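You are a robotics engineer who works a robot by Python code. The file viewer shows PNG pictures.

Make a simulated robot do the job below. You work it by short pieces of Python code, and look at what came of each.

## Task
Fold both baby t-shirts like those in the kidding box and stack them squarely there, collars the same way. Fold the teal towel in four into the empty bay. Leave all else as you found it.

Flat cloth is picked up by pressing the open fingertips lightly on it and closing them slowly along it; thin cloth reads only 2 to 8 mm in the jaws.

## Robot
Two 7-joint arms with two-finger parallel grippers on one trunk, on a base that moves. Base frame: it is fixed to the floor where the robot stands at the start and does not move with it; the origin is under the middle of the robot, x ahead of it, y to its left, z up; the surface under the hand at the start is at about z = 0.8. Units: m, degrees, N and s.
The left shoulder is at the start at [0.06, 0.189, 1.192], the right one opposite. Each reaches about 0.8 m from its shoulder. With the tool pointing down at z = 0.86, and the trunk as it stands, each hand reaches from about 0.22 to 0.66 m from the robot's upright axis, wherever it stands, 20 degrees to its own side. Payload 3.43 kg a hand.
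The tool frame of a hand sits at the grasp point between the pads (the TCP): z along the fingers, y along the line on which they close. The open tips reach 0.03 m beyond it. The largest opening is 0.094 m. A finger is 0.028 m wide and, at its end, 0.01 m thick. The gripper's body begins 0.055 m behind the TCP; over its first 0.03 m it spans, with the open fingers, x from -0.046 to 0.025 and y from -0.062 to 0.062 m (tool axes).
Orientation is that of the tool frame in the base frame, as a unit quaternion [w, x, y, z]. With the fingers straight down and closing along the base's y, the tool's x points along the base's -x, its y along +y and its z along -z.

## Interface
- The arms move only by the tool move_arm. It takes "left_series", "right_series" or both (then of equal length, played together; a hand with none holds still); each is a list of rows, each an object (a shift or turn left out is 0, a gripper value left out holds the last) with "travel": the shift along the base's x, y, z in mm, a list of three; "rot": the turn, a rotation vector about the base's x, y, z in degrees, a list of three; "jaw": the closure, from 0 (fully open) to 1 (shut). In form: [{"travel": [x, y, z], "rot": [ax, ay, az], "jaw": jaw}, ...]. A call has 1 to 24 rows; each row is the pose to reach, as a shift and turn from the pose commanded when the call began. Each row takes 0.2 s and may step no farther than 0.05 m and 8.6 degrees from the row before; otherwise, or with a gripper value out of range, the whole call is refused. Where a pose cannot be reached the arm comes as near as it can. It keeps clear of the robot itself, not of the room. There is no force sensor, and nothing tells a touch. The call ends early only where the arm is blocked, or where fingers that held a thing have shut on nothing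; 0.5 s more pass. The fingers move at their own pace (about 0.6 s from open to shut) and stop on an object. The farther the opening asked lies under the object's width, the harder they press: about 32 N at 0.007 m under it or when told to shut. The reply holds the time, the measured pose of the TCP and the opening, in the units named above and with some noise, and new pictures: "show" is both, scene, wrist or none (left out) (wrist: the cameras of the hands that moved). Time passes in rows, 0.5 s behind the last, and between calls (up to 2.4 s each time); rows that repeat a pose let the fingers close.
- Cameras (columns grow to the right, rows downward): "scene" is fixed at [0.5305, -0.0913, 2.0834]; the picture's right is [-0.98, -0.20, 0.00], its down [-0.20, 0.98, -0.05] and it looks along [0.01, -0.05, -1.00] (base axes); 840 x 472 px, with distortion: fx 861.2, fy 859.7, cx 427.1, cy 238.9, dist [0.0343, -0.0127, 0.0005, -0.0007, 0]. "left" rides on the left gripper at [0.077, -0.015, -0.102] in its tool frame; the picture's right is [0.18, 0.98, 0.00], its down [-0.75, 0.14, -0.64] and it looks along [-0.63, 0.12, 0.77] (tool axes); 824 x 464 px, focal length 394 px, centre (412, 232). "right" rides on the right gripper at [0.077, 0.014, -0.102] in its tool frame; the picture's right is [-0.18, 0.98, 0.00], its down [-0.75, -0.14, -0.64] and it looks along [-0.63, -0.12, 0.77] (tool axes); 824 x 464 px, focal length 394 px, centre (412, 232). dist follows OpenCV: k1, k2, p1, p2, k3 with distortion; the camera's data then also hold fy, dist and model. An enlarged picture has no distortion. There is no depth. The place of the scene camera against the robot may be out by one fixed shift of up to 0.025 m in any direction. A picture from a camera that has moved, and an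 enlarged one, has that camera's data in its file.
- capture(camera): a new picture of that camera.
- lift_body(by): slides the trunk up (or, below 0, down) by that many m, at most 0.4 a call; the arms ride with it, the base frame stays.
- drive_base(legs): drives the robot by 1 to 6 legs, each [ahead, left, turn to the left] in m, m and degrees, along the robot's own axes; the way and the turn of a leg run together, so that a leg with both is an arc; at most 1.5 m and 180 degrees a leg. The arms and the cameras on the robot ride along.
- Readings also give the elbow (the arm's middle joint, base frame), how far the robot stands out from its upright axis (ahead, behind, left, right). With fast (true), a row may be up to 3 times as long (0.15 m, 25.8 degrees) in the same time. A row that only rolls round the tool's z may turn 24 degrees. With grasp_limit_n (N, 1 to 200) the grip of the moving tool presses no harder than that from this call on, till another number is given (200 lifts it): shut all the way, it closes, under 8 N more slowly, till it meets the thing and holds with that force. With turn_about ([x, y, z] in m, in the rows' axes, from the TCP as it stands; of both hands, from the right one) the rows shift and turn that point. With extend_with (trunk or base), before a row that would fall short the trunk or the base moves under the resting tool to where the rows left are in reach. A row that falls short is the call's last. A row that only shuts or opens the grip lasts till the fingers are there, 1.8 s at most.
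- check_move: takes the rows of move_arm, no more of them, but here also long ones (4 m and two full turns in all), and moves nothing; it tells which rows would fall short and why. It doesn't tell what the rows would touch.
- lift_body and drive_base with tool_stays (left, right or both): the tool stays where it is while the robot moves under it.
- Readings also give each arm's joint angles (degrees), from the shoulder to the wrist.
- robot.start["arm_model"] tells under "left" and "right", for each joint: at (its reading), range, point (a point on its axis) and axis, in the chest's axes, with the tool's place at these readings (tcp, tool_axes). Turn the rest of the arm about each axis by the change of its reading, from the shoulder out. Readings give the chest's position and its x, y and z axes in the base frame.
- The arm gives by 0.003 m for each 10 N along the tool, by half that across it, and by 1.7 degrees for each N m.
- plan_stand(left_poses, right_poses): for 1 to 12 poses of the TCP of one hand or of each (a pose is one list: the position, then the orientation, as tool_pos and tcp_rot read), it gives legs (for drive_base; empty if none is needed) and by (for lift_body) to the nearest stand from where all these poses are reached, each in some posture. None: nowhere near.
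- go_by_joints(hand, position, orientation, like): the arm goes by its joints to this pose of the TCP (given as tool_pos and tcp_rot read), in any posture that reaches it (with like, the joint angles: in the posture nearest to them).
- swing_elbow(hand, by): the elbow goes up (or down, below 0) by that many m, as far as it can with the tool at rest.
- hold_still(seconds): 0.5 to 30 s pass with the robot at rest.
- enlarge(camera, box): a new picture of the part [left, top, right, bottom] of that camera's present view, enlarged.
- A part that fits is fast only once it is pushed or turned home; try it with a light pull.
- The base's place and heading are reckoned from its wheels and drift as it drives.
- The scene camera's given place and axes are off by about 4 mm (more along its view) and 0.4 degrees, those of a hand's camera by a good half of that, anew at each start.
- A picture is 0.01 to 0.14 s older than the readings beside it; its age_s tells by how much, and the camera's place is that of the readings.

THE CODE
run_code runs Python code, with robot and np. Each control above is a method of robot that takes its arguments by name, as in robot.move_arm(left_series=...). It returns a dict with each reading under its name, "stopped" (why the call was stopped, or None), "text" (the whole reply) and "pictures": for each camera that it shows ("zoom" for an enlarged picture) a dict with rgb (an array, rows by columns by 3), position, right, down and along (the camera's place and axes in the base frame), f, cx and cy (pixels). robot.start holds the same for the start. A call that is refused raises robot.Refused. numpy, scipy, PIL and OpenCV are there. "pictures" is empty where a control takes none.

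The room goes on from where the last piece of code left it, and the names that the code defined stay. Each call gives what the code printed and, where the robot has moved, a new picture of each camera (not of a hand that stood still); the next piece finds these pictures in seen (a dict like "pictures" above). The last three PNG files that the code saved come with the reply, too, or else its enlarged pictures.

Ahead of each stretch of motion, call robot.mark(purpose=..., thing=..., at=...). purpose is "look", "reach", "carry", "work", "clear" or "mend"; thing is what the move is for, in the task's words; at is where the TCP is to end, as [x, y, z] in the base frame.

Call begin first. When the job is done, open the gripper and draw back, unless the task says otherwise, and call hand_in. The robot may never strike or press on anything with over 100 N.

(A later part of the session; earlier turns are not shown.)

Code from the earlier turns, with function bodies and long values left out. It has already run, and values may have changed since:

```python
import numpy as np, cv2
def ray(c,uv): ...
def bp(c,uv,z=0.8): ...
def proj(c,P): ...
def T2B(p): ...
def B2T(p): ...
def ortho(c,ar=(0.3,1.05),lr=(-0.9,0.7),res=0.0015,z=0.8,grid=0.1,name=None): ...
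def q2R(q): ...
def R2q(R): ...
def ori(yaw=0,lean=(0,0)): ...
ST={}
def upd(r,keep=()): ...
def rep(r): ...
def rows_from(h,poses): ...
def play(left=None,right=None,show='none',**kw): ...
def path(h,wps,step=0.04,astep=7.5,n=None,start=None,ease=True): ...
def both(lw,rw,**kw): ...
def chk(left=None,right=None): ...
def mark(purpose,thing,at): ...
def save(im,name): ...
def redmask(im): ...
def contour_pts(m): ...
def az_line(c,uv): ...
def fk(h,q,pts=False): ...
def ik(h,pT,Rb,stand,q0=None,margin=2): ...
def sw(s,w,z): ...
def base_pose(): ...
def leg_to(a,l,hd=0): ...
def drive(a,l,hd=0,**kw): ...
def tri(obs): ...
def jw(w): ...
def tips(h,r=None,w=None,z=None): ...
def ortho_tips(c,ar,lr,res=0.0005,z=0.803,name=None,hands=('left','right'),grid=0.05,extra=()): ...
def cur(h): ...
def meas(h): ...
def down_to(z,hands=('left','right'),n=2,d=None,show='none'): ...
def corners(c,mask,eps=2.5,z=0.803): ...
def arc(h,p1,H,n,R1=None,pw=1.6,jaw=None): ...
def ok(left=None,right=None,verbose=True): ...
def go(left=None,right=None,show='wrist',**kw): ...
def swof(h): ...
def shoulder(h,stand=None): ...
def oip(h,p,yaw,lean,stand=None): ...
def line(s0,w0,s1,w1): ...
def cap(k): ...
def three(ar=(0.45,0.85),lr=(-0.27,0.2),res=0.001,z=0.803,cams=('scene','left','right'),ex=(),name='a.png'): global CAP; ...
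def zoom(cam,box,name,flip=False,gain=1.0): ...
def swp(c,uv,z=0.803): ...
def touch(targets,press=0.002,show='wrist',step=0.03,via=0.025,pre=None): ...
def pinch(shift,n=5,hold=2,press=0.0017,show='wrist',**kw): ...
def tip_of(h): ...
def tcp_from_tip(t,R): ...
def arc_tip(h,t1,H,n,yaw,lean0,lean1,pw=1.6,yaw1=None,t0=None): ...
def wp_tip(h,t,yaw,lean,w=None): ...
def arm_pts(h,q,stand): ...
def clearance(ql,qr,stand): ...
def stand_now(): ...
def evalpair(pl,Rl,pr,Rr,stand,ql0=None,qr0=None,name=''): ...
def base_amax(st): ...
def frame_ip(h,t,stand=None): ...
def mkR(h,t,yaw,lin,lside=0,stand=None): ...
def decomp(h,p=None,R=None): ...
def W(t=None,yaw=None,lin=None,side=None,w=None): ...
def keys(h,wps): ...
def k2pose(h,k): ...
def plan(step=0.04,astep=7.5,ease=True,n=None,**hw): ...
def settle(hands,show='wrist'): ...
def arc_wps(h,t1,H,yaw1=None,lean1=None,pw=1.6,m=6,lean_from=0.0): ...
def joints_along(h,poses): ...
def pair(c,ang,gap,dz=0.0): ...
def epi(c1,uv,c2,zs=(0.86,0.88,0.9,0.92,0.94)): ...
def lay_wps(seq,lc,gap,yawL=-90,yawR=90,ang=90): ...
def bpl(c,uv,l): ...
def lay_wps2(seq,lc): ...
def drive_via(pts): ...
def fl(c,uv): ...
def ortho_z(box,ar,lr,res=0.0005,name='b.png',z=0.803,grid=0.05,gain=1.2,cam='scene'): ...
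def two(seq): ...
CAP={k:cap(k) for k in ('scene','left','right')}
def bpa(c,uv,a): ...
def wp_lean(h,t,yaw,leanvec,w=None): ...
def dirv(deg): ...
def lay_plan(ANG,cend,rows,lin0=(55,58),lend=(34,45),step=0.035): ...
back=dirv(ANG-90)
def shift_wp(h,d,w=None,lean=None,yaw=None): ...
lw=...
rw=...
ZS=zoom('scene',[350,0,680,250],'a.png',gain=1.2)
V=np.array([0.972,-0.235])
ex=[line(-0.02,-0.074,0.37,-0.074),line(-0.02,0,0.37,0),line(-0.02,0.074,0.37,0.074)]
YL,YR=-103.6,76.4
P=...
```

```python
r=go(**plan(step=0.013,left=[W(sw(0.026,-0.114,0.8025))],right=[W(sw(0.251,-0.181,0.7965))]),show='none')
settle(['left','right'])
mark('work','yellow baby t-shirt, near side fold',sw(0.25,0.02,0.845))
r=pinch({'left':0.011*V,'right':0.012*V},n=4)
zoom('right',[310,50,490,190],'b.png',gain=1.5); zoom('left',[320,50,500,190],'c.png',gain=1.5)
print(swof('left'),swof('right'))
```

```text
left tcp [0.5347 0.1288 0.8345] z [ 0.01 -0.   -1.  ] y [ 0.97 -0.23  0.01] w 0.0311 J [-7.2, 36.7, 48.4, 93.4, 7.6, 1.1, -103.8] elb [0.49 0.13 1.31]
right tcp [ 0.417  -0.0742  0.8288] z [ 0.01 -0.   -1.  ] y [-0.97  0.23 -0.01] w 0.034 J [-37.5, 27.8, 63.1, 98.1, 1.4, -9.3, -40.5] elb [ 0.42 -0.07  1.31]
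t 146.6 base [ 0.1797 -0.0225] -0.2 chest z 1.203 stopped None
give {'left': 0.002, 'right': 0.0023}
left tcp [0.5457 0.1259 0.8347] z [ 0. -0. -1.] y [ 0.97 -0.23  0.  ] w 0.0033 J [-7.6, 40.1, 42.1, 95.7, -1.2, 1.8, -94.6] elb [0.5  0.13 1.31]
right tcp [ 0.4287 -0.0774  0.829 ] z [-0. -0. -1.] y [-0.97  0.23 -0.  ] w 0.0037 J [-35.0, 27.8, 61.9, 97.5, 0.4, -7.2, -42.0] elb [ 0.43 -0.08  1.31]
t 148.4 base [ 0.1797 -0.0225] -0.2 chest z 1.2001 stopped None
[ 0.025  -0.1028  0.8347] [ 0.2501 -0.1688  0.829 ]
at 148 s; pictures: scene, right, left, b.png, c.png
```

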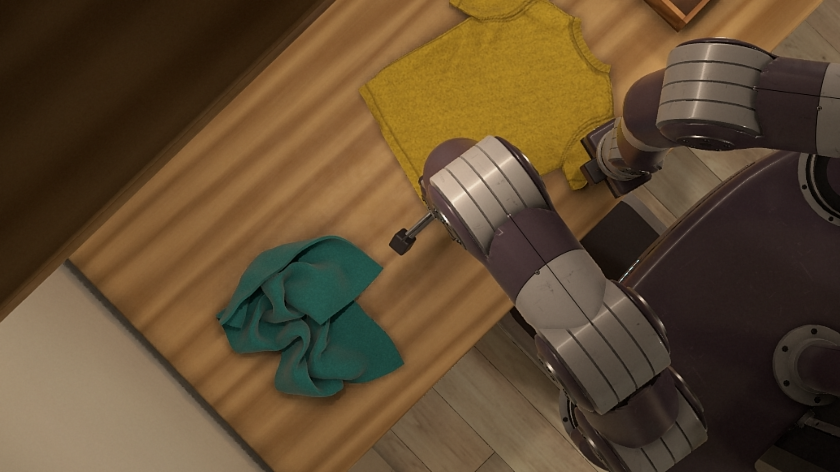

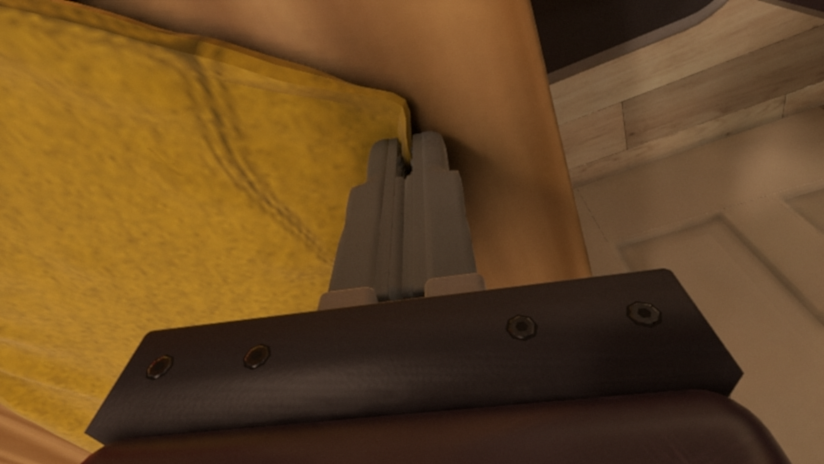

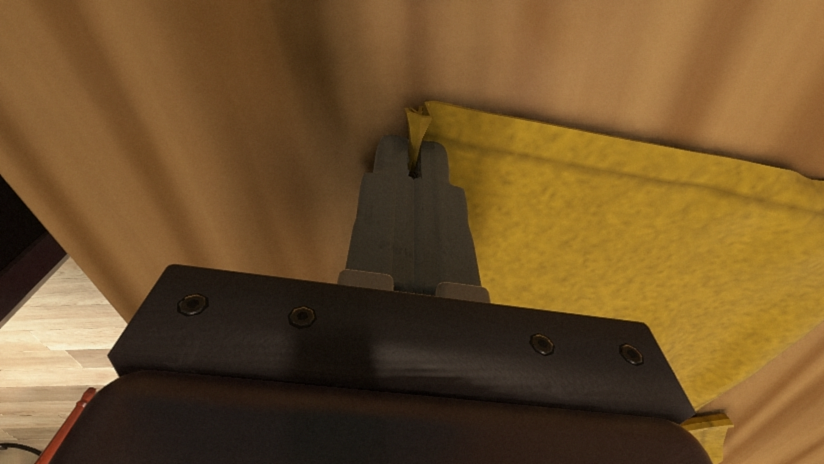

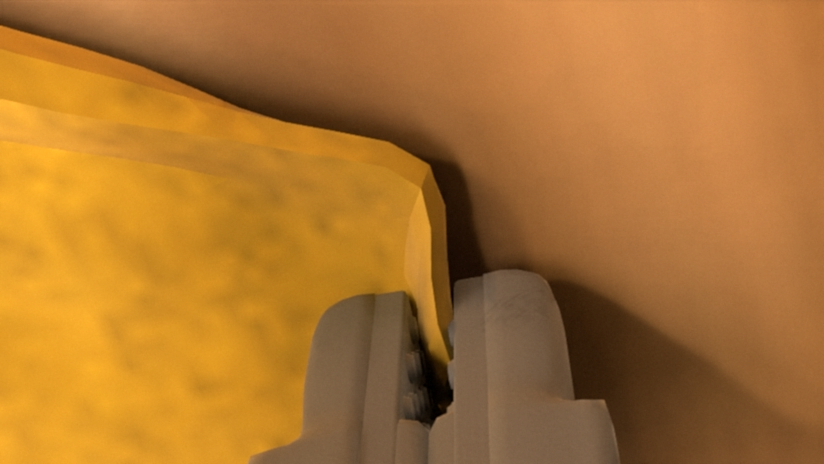

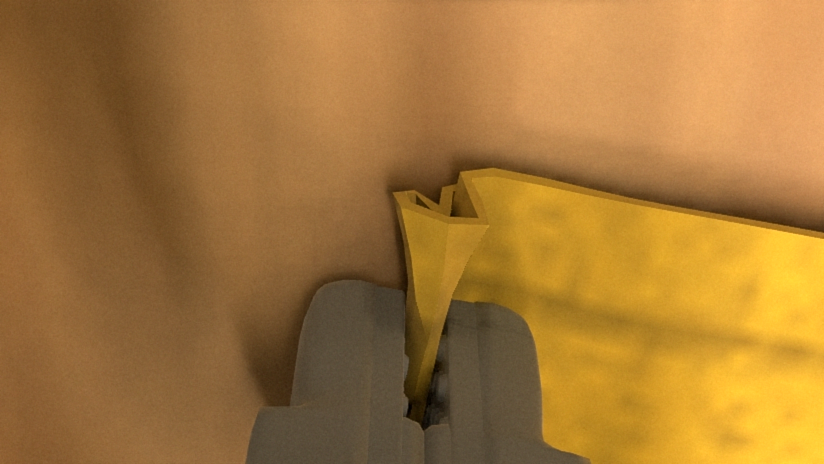

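```python
P=plan(step=0.022,astep=4,left=arc_wps('left',sw(0.026,-0.044,0.8045+0.011),0.022,lean1={'lin':-20}),right=arc_wps('right',sw(0.25,0.021,0.799+0.014),0.07,lean1={'lin':-18}))
print(len(P['left'])); r=go(**P)
three(ar=(0.45,0.8),lr=(-0.25,0.2),ex=ex)
```

```text
11
left tcp [0.6129 0.1105 0.8432] z [-0.34  0.05 -0.94] y [ 0.91 -0.23 -0.34] w 0.0033 J [-8.6, 61.4, 20.4, 73.4, 0.0, 44.6, -94.9] elb [0.54 0.12 1.27]
right tcp [ 0.6224 -0.1196  0.841 ] z [-0.3  -0.07 -0.95] y [-0.93  0.25  0.28] w 0.0037 J [-13.5, 58.0, 31.1, 61.6, -0.1, 47.3, -62.9] elb [ 0.52 -0.14  1.26]
t 151.2 base [ 0.1797 -0.0225] -0.2 chest z 1.2036 stopped None
at 151 s; pictures: scene, right, left, a.png
```

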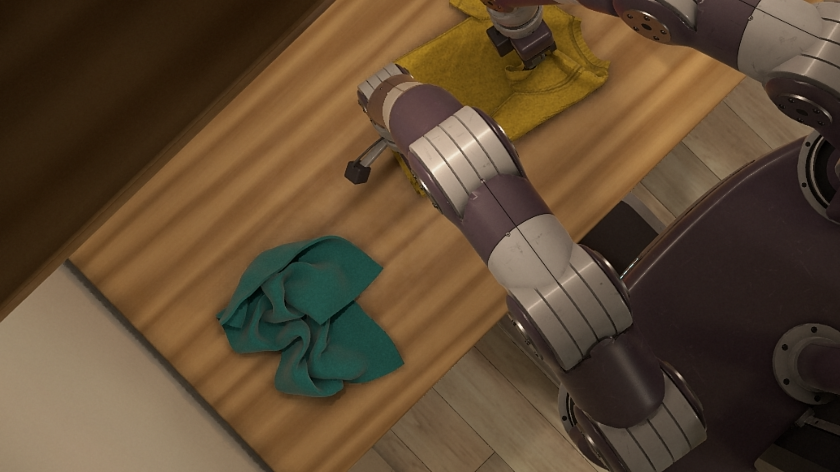

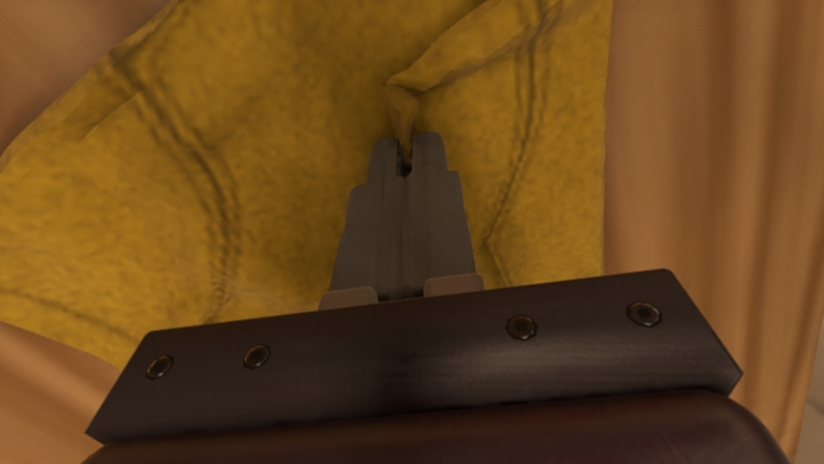

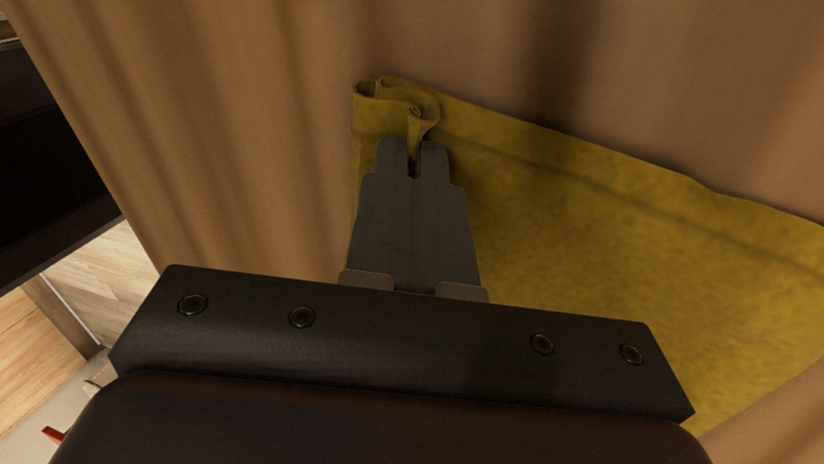

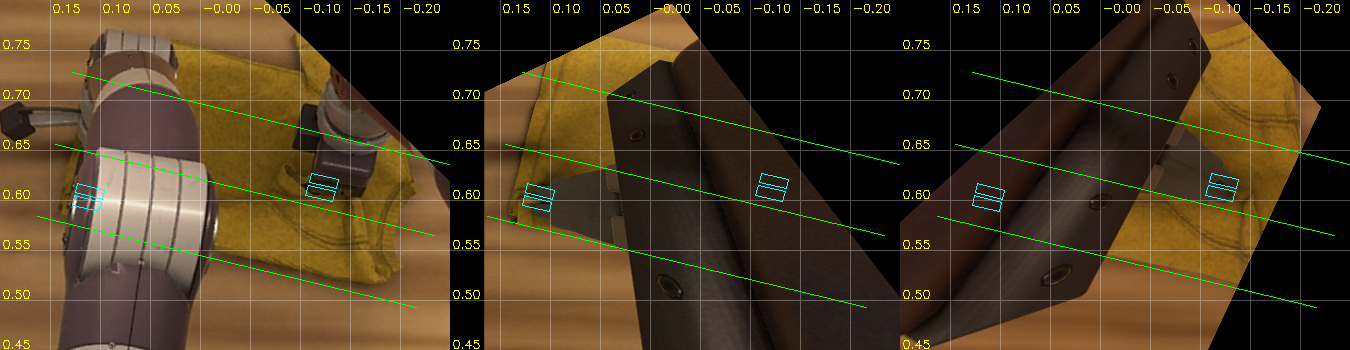

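```python
r=go(**plan(step=0.008,right=[W(sw(0.25,0.010,0.819)),W(sw(0.25,-0.002,0.814))]))
three(ar=(0.45,0.8),lr=(-0.25,0.2),ex=ex,cams=('scene','right'))
```

```text
left tcp [0.6131 0.1105 0.8431] z [-0.34  0.05 -0.94] y [ 0.91 -0.23 -0.34] w 0.0033 J [-8.5, 61.4, 20.4, 73.4, 0.0, 44.6, -94.9] elb [0.54 0.12 1.27]
right tcp [ 0.5994 -0.114   0.8422] z [-0.31 -0.08 -0.95] y [-0.93  0.25  0.28] w 0.0037 J [-15.1, 54.2, 34.1, 66.2, 0.1, 43.8, -61.5] elb [ 0.52 -0.14  1.27]
t 153.1 base [ 0.1797 -0.0225] -0.2 chest z 1.2036 stopped None
at 153 s; pictures: scene, right, a.png
```

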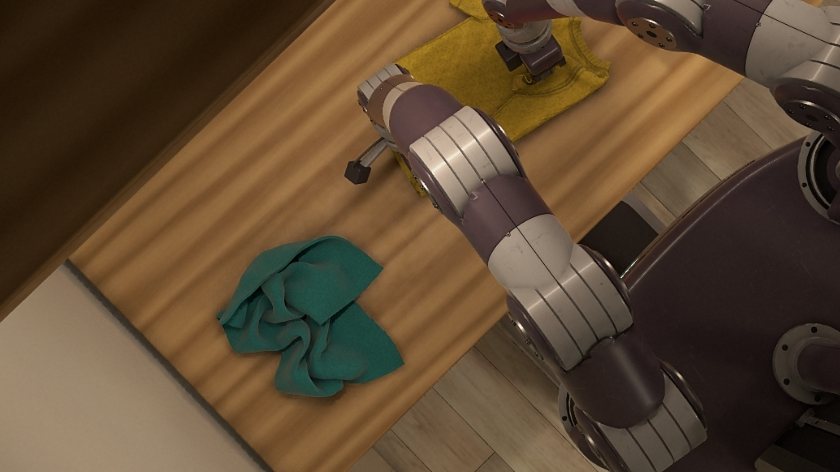

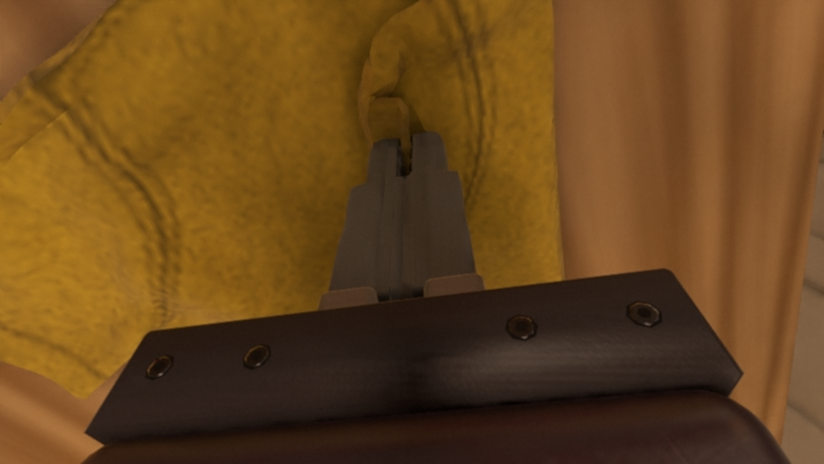

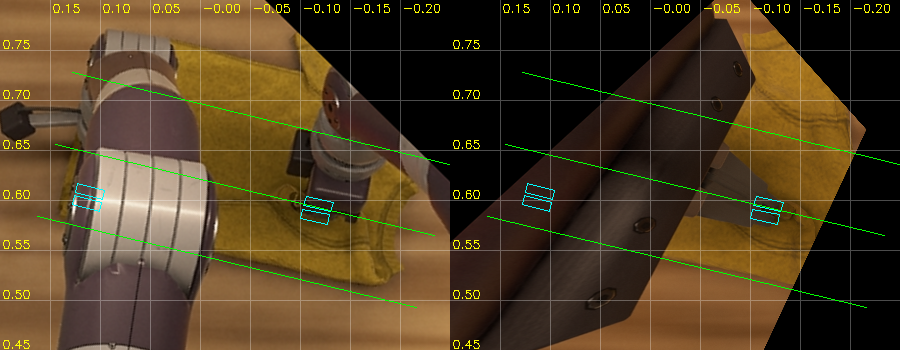

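```python
mark('clear','yellow baby t-shirt, near side fold',sw(0.25,0.15,0.9))
P=plan(step=0.016,astep=4,left=[W(sw(0.026,-0.043,0.8165)),W(sw(0.026,-0.029,0.819),w=0.022),W(sw(0.026,-0.006,0.818),lin=-12),W(sw(0.026,0.025,0.85),lin=-4,w=0.032),W(sw(0.026,0.10,0.855),lin=0)],
 right=[W(sw(0.25,0.018,0.817)),W(sw(0.25,0.033,0.819),w=0.022),W(sw(0.25,0.058,0.818),lin=-10),W(sw(0.25,0.085,0.855),lin=-2,w=0.036),W(sw(0.25,0.16,0.875),lin=3)])
r=go(**P)
three(ar=(0.48,0.86),lr=(-0.25,0.2),ex=ex)
```

```text
left tcp [0.7428 0.0786 0.8843] z [-0. -0. -1.] y [ 0.97 -0.24 -0.  ] w 0.0326 J [-9.8, 64.2, 13.8, 60.9, 0.1, 41.0, -93.8] elb [0.54 0.11 1.27]
right tcp [ 0.7463 -0.1549  0.9042] z [ 0.05  0.01 -1.  ] y [-0.97  0.23 -0.05] w 0.0363 J [-6.4, 54.2, 26.9, 56.5, 0.0, 39.4, -70.3] elb [ 0.53 -0.18  1.29]
t 156.1 base [ 0.1797 -0.0225] -0.2 chest z 1.2036 stopped None
at 156 s; pictures: scene, right, left, a.png
```

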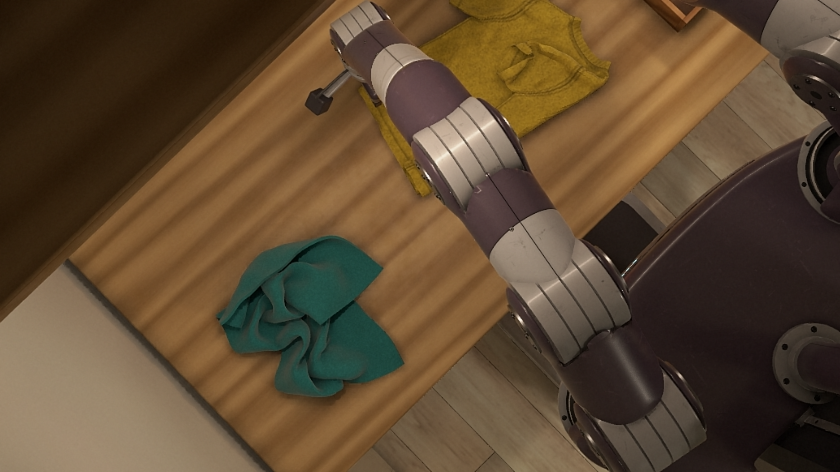

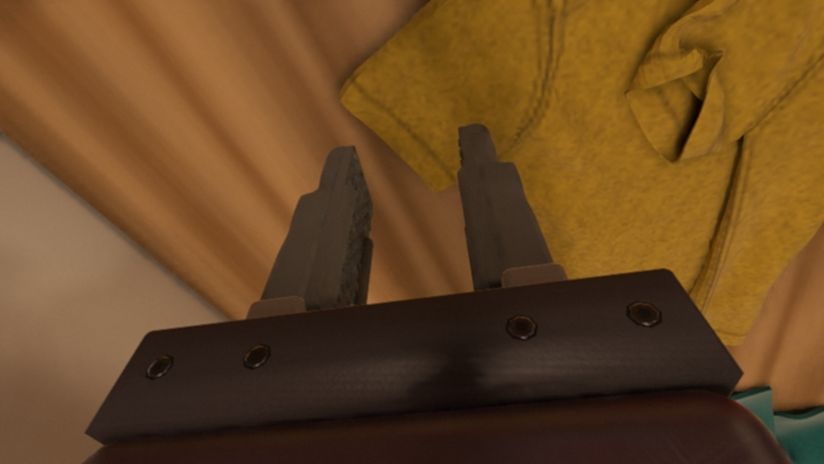

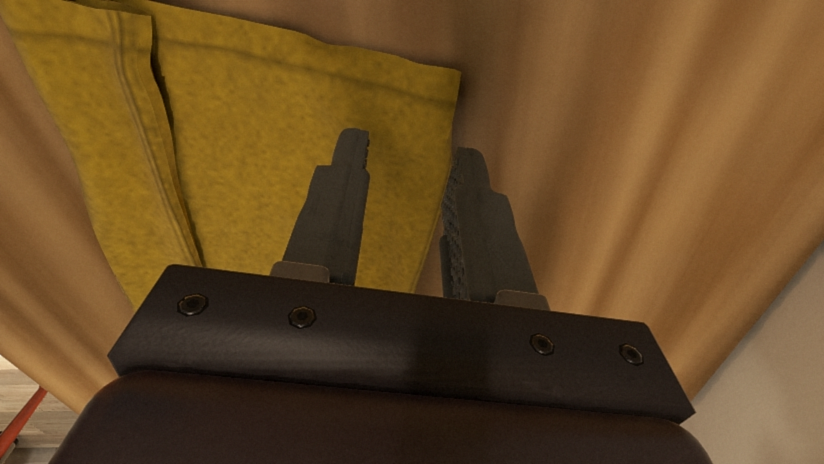

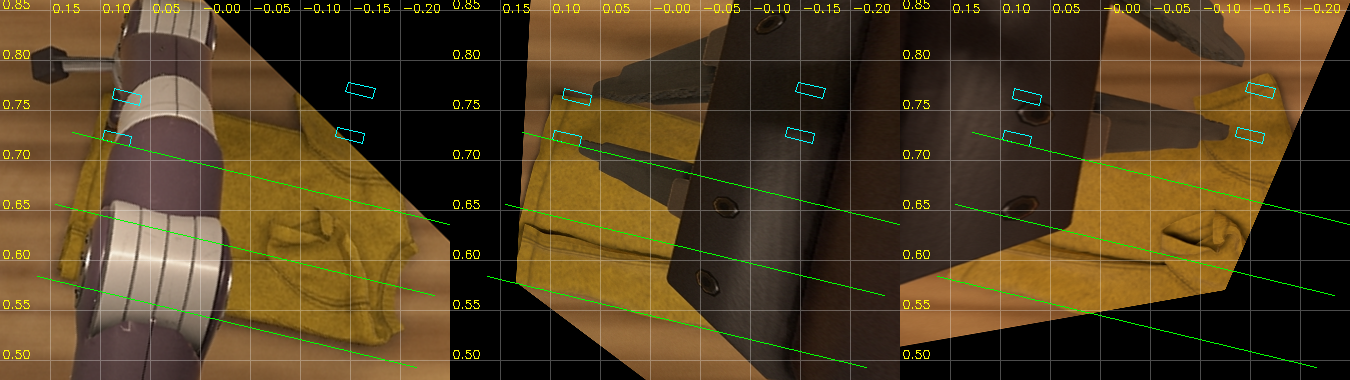

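```python
print(swp(CAP['left'],[(461,70),(452,125),(415,290)],0.806),swp(CAP['right'],[(339,96),(432,191)],0.805))
mark('reach','yellow baby t-shirt, far sleeve and hem corner',sw(0.25,0.187,0.83))
r=go(**plan(step=0.016,left=[W(sw(0.026,0.106,0.835)),W(sw(0.026,0.106,0.8045))],right=[W(sw(0.25,0.189,0.835),lin=1,w=0.036),W(sw(0.25,0.189,0.7955))]),show='wrist')
settle(['left','right'])
zoom('right',[280,30,540,220],'a.png',gain=1.5)
mark('work','yellow baby t-shirt, far side fold',sw(0.25,-0.02,0.845))
r=pinch({'left':-0.011*V,'right':-0.013*V},n=4)
zoom('right',[310,50,490,190],'b.png',gain=1.5); zoom('left',[320,50,500,190],'c.png',gain=1.5)
print(swof('left'),swof('right'))
```

```text
[[0.0004 0.1178]
 [0.0264 0.1203]
 [0.1472 0.1253]] [[0.2565 0.2   ]
 [0.1896 0.161 ]]
left tcp [0.749  0.0764 0.8364] z [-0. -0. -1.] y [ 0.97 -0.24 -0.  ] w 0.0326 J [-9.9, 74.0, 12.1, 52.9, 0.1, 40.9, -93.7] elb [0.55 0.11 1.22]
right tcp [ 0.7753 -0.1614  0.8268] z [ 0.01  0.   -1.  ] y [-0.97  0.23 -0.01] w 0.0363 J [-5.3, 78.6, 16.3, 37.0, 0.0, 47.3, -71.2] elb [ 0.55 -0.18  1.19]
t 157.8 base [ 0.1797 -0.0225] -0.2 chest z 1.2038 stopped None
give {'left': 0.0019, 'right': 0.0013}
left tcp [0.7394 0.0789 0.8365] z [ 0. -0. -1.] y [ 0.97 -0.24  0.  ] w 0.0033 J [-9.8, 71.3, 14.1, 56.2, 0.2, 38.3, -94.0] elb [0.54 0.11 1.23]
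right tcp [ 0.7632 -0.1587  0.8267] z [ 0.02 -0.   -1.  ] y [-0.97  0.24 -0.02] w 0.0033 J [-5.9, 73.8, 20.2, 41.7, -0.3, 42.9, -70.2] elb [ 0.54 -0.18  1.2 ]
t 164.5 base [ 0.1797 -0.0225] -0.2 chest z 1.2036 stopped None
[0.0251 0.0965 0.8365] [0.2504 0.1755 0.8267]
at 165 s; pictures: scene, right, left, a.png, b.png, c.png
```

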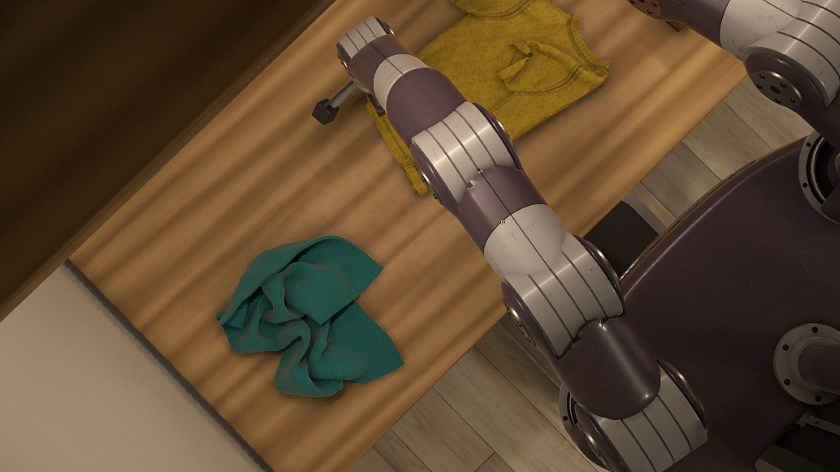

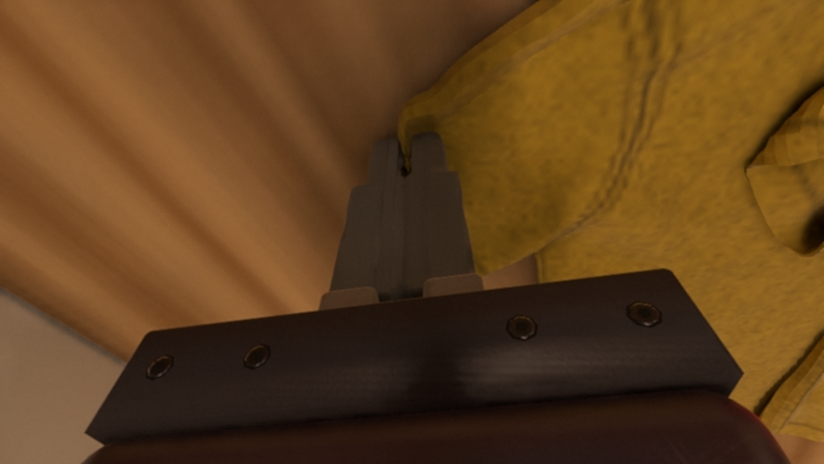

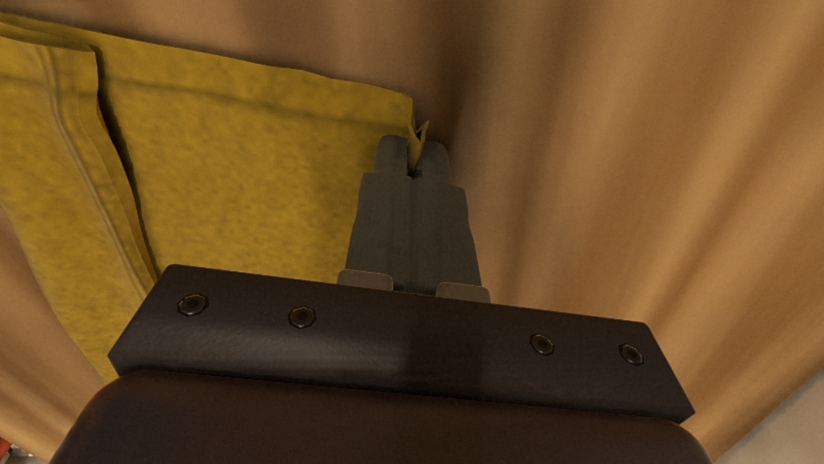

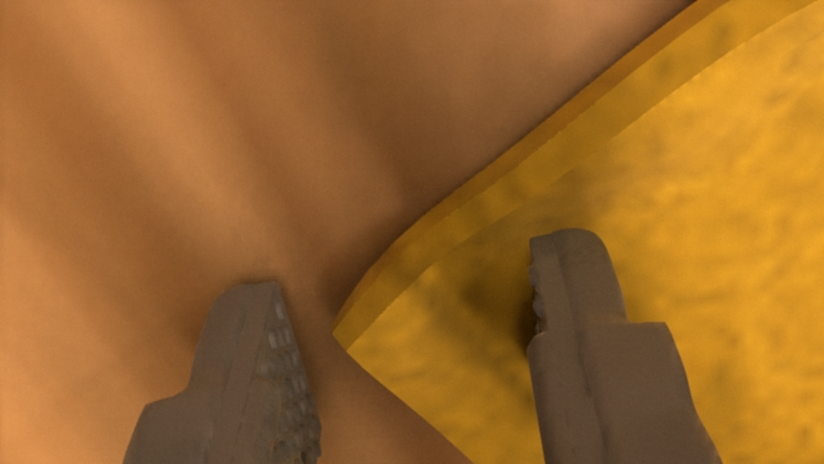

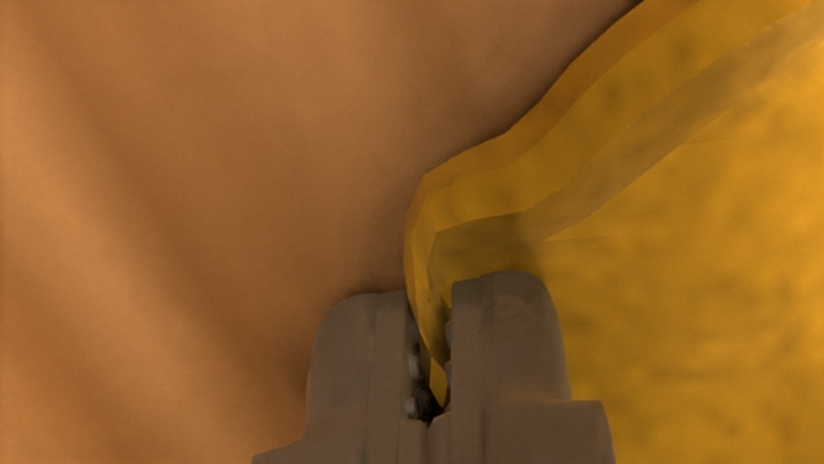

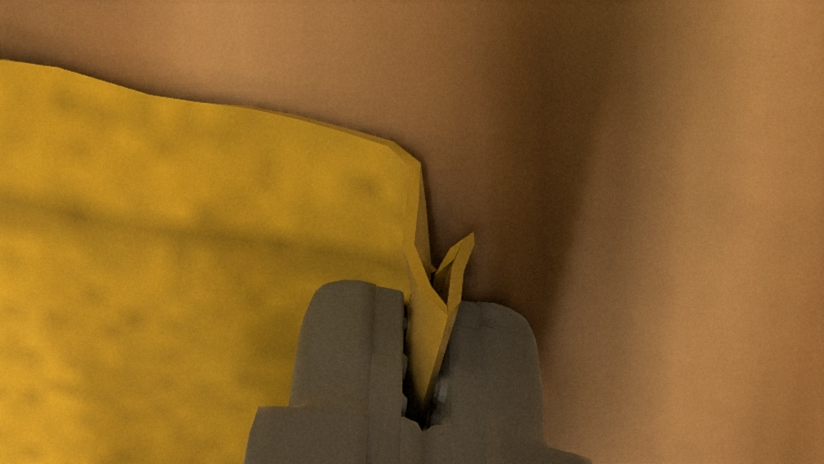

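```python
P=plan(step=0.022,astep=4,left=arc_wps('left',sw(0.026,0.047,0.8055+0.012),0.02,lean1={'lin':25}),right=arc_wps('right',sw(0.25,-0.004,0.798+0.022),0.062,lean1={'lin':22}))
print(len(P['left'])); r=go(**P)
three(ar=(0.45,0.8),lr=(-0.25,0.2),ex=ex)
```

```text
11
left tcp [0.6789 0.0931 0.8446] z [ 0.42 -0.07 -0.91] y [ 0.88 -0.22  0.42] w 0.0033 J [-9.4, 46.3, 39.2, 84.1, -0.1, -14.5, -94.1] elb [0.51 0.12 1.29]
right tcp [ 0.5774 -0.1191  0.8471] z [ 0.36  0.1  -0.93] y [-0.91  0.25 -0.33] w 0.0033 J [-15.3, 28.4, 61.9, 88.7, 0.3, -21.2, -61.5] elb [ 0.46 -0.15  1.31]
t 167.2 base [ 0.1797 -0.0225] -0.2 chest z 1.2035 stopped None
at 167 s; pictures: scene, right, left, a.png
```

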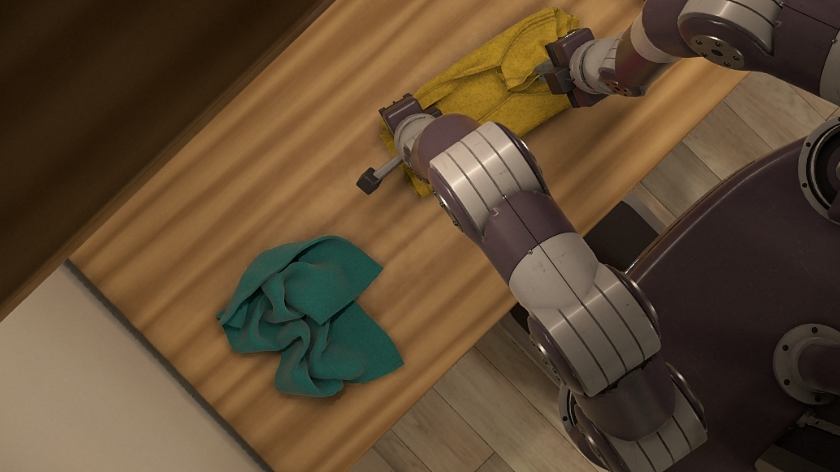

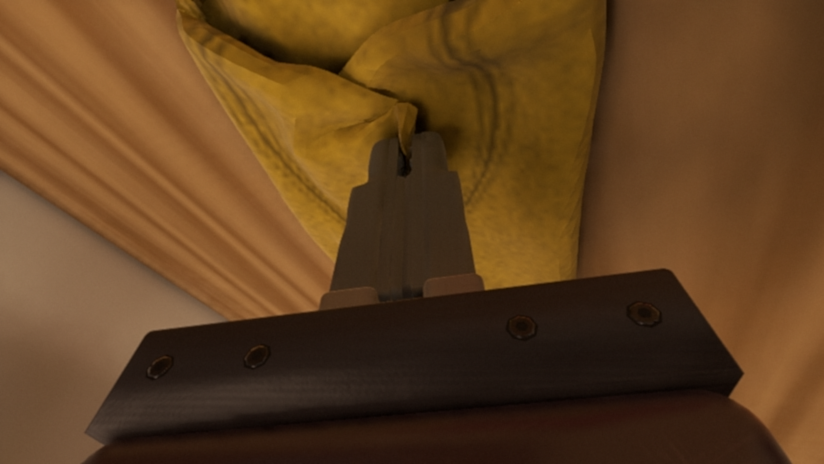

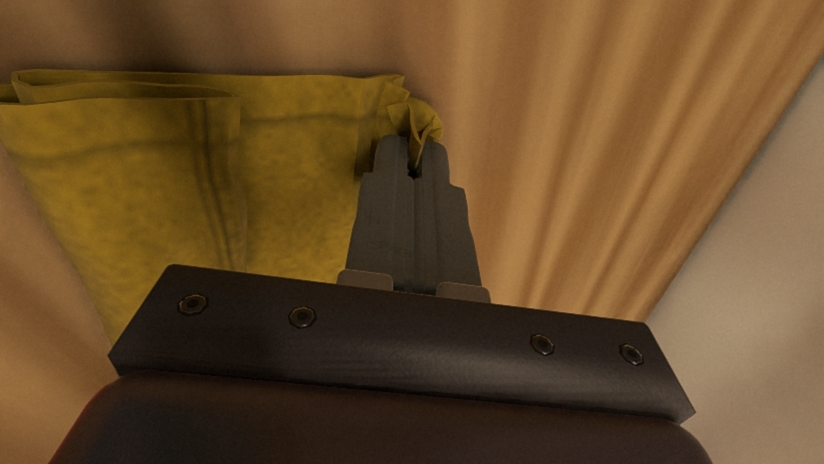

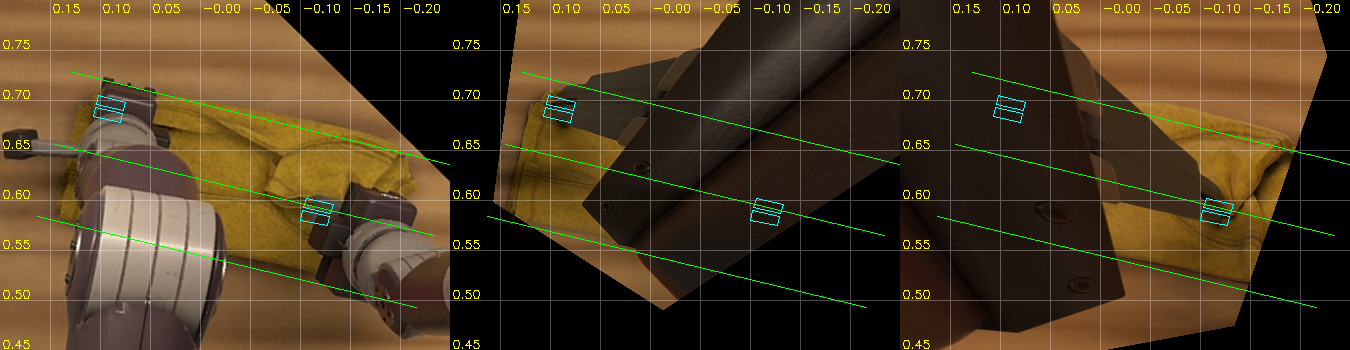

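```python
mark('clear','yellow baby t-shirt, far side fold',sw(0.2,-0.08,0.93))
P=plan(step=0.016,astep=4,left=[W(sw(0.026,0.047,0.8185)),W(sw(0.026,0.035,0.823),w=0.022),W(sw(0.026,0.014,0.823)),W(sw(0.022,-0.008,0.86),lin=16,w=0.032),W(sw(0.0,-0.03,0.91),-80,8)],
 right=[W(sw(0.25,-0.012,0.819)),W(sw(0.25,-0.026,0.822),w=0.022),W(sw(0.25,-0.046,0.823)),W(sw(0.25,-0.065,0.86),lin=20,w=0.032),W(sw(0.25,-0.06,0.92),lin=16)])
r=go(**P)
three(ar=(0.45,0.8),lr=(-0.25,0.2),ex=ex)
```

```text
left tcp [0.6189 0.1349 0.9394] z [ 0.14 -0.01 -0.99] y [0.98 0.18 0.13] w 0.0303 J [-4.7, 26.2, 37.8, 96.3, 0.8, 11.7, -75.8] elb [0.47 0.15 1.39]
right tcp [ 0.5264 -0.1059  0.9482] z [ 0.26  0.1  -0.96] y [-0.94  0.25 -0.23] w 0.0318 J [-20.0, 8.6, 52.2, 111.6, -1.3, -8.3, -55.1] elb [ 0.41 -0.15  1.41]
t 170.1 base [ 0.1797 -0.0225] -0.2 chest z 1.205 stopped None
at 170 s; pictures: scene, right, left, a.png
```

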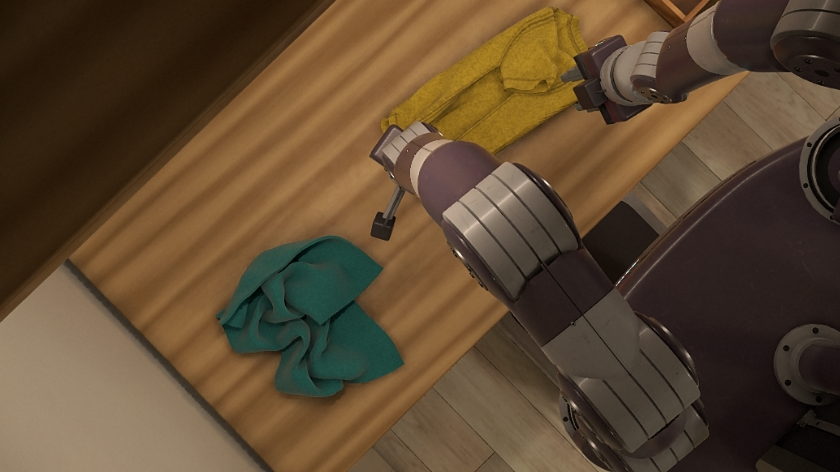

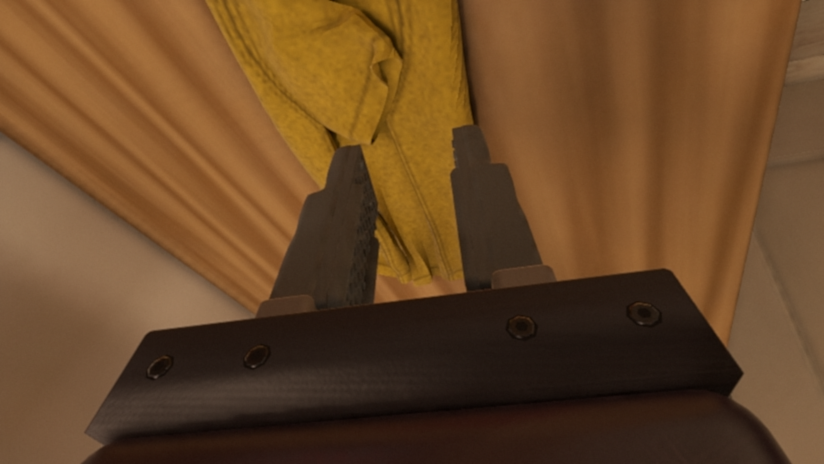

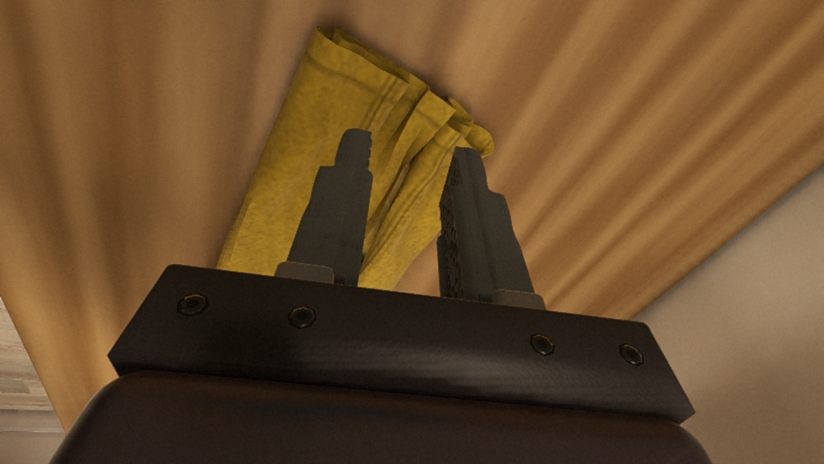

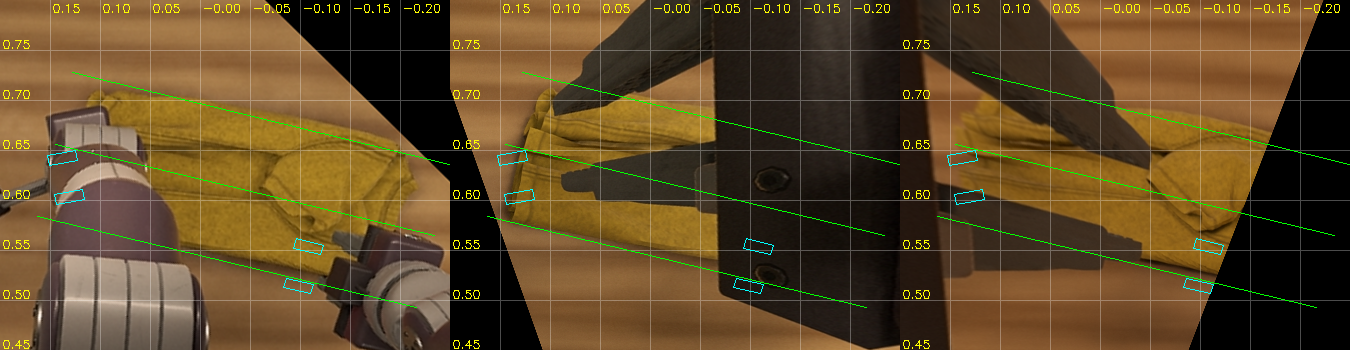

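```python
zoom('left',[290,10,520,200],'a.png',gain=1.6); zoom('scene',[365,0,620,190],'b.png',gain=1.25); zoom('right',[330,180,490,300],'c.png',gain=1.5,flip=True)
```

```text
at 170 s; pictures: a.png, b.png, c.png
```

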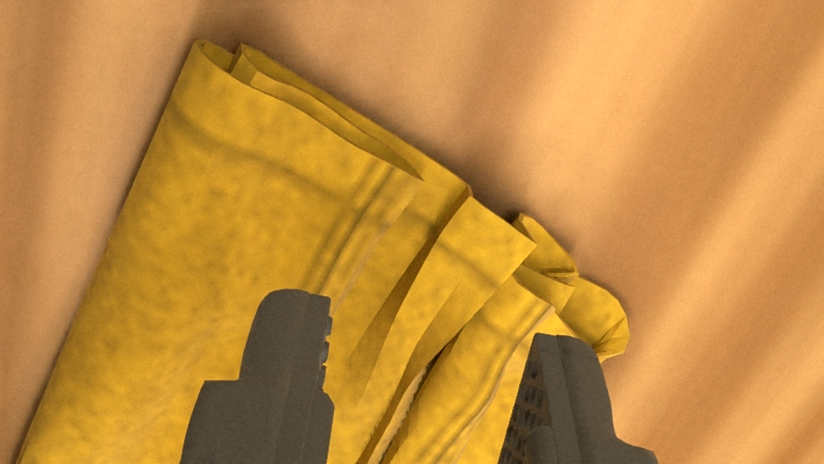

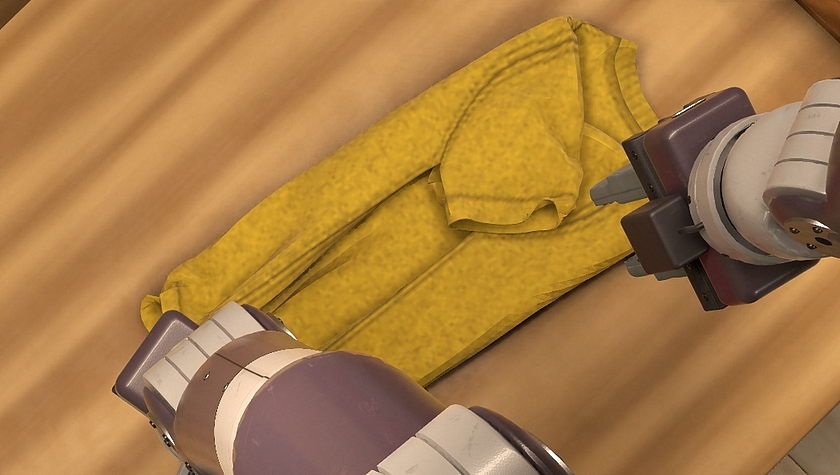

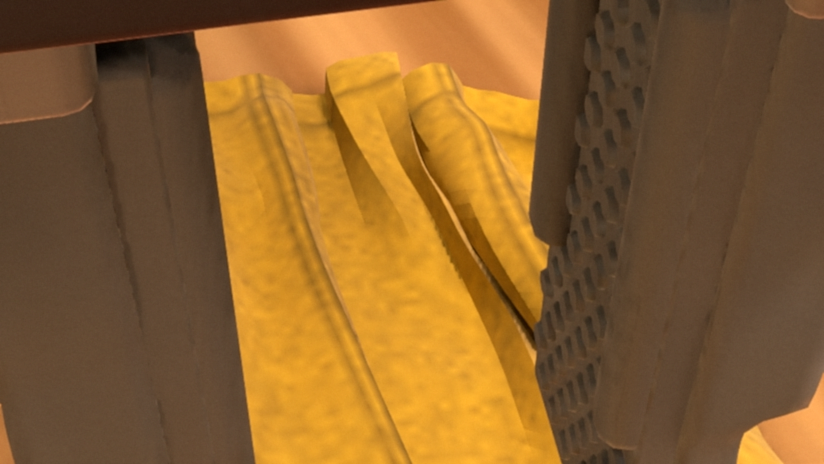

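```python
YN,YF=-13.6,166.4
for hd in (25,32,40):
  for l in (-0.18,-0.14,-0.10,-0.06):
    a_=0.468-base_amax((0,0,hd)); st=(a_,l,hd,1.2)
    qr=[-10,60,10,70,0,40,-130];ql=[-20,40,35,100,0,20,0]; cl=[];er=[];j6=[]
    for s_,z in [(0.018,0.83),(0.17,0.95),(0.34,0.845)]:
        pr=sw(s_,0.05+0.04*s_,z);pl=sw(s_,-0.057+0.04*s_,z)
        qr,e1,e2=ik('right',pr,ori(YF),st,qr); ql,e3,e4=ik('left',pl,oip('left',pl,YN,6,st),st,ql)
        cl.append(clearance(ql,qr,st)[0]); er.append(max(e1,e3,e2,e4)); j6.append((round(qr[5]),round(ql[5]),round(qr[6])))
    print(hd,l,round(a_,3),np.array(cl),np.round(er,1),j6)
```

```text
25 -0.18 0.142 [0.013 0.023 0.023] [11.1  0.   0. ] [(53, 23, -121), (38, 25, -131), (10, 19, -150)]
25 -0.14 0.142 [0.019 0.023 0.023] [3.1 0.  0. ] [(53, 22, -124), (34, 26, -136), (8, 23, -156)]
25 -0.1 0.142 [0.023 0.023 0.022] [0. 0. 0.] [(48, 21, -127), (32, 28, -140), (9, 27, -162)]
25 -0.06 0.142 [0.023 0.023 0.02 ] [0. 0. 0.] [(41, 21, -131), (29, 30, -145), (9, 33, -168)]
32 -0.18 0.13 [0.016 0.023 0.023] [6.4 0.  0. ] [(53, 31, -122), (35, 31, -133), (8, 25, -152)]
32 -0.14 0.13 [0.022 0.023 0.023] [0. 0. 0.] [(53, 30, -125), (33, 32, -137), (8, 29, -158)]
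32 -0.1 0.13 [0.023 0.023 0.019] [0. 0. 0.] [(44, 29, -128), (30, 33, -142), (8, 34, -165)]
32 -0.06 0.13 [ 0.023  0.023 -0.002] [0.  0.  0.1] [(37, 29, -132), (27, 35, -147), (5, 40, -170)]
40 -0.18 0.123 [0.021 0.023 0.021] [0.8 0.  0. ] [(53, 41, -123), (32, 37, -135), (5, 31, -155)]
40 -0.14 0.123 [0.022 0.023 0.015] [0. 0. 0.] [(45, 39, -126), (30, 38, -139), (6, 35, -161)]
40 -0.1 0.123 [0.023 0.023 0.003] [0. 0. 0.] [(38, 37, -130), (27, 39, -144), (6, 40, -168)]
40 -0.06 0.123 [ 0.023  0.023 -0.014] [0.  0.  0.2] [(33, 37, -133), (25, 41, -149), (3, 47, -170)]
at 170 s; pictures: none, as the robot has not moved
```

```python
mark('reach','yellow baby t-shirt, hem corners',sw(0.016,0.0,0.83))
drive(0.14,-0.108,27)
print(decomp('left'),decomp('right'))
P=plan(left=[W(sw(0.016,-0.058,0.84),YN,6,0,0.034)],right=[W(sw(0.016,0.048,0.838),YF,0,0,0.034)])
QL=joints_along('left',P['left']);QR=joints_along('right',P['right']); st=stand_now()
print([clearance(a,b,st)[0] for a,b in zip(QL,QR)])
r=go(**P)
three(ar=(0.53,0.78),lr=(-0.02,0.22),res=0.0006,z=0.803,ex=ex,cams=('left','right'))
```

```text
left tcp [0.4574 0.2358 0.9385] z [ 0.13  0.05 -0.99] y [0.78 0.61 0.13] w 0.0303 J [-4.7, 26.3, 37.7, 96.2, 0.8, 11.7, -75.8] elb [0.32 0.18 1.39]
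right tcp [ 0.4859 -0.0208  0.9482] z [ 0.18  0.2  -0.96] y [-0.95 -0.21 -0.23] w 0.0318 J [-20.0, 8.5, 52.2, 111.6, -1.3, -8.3, -55.1] elb [ 0.4  -0.12  1.41]
t 172.0 base [ 0.14   -0.1104] 27.5 chest z 1.205 stopped None
[  0.4612   0.2373   0.9088 -52.4253   7.8644  -0.2457   0.032 ] [  0.4914  -0.0146   0.9193 103.7564  15.8735   0.0099   0.032 ]
[np.float64(0.147), np.float64(0.125), np.float64(0.1), np.float64(0.076), np.float64(0.054), np.float64(0.037), np.float64(0.027), np.float64(0.022), np.float64(0.022), np.float64(0.024)]
left tcp [0.5877 0.1226 0.8708] z [ 0.1   0.01 -0.99] y [0.24 0.97 0.03] w 0.0333 J [-23.4, 54.1, 26.9, 67.6, -0.4, 25.4, -17.5] elb [0.39 0.11 1.29]
right tcp [0.6937 0.0982 0.8686] z [-0. -0. -1.] y [-0.23 -0.97  0.  ] w 0.0348 J [-12.5, 72.7, 14.3, 43.8, 0.0, 49.2, -126.8] elb [ 0.52 -0.05  1.23]
t 174.5 base [ 0.1399 -0.1105] 27.5 chest z 1.205 stopped None
at 175 s; pictures: scene, right, left, a.png
```

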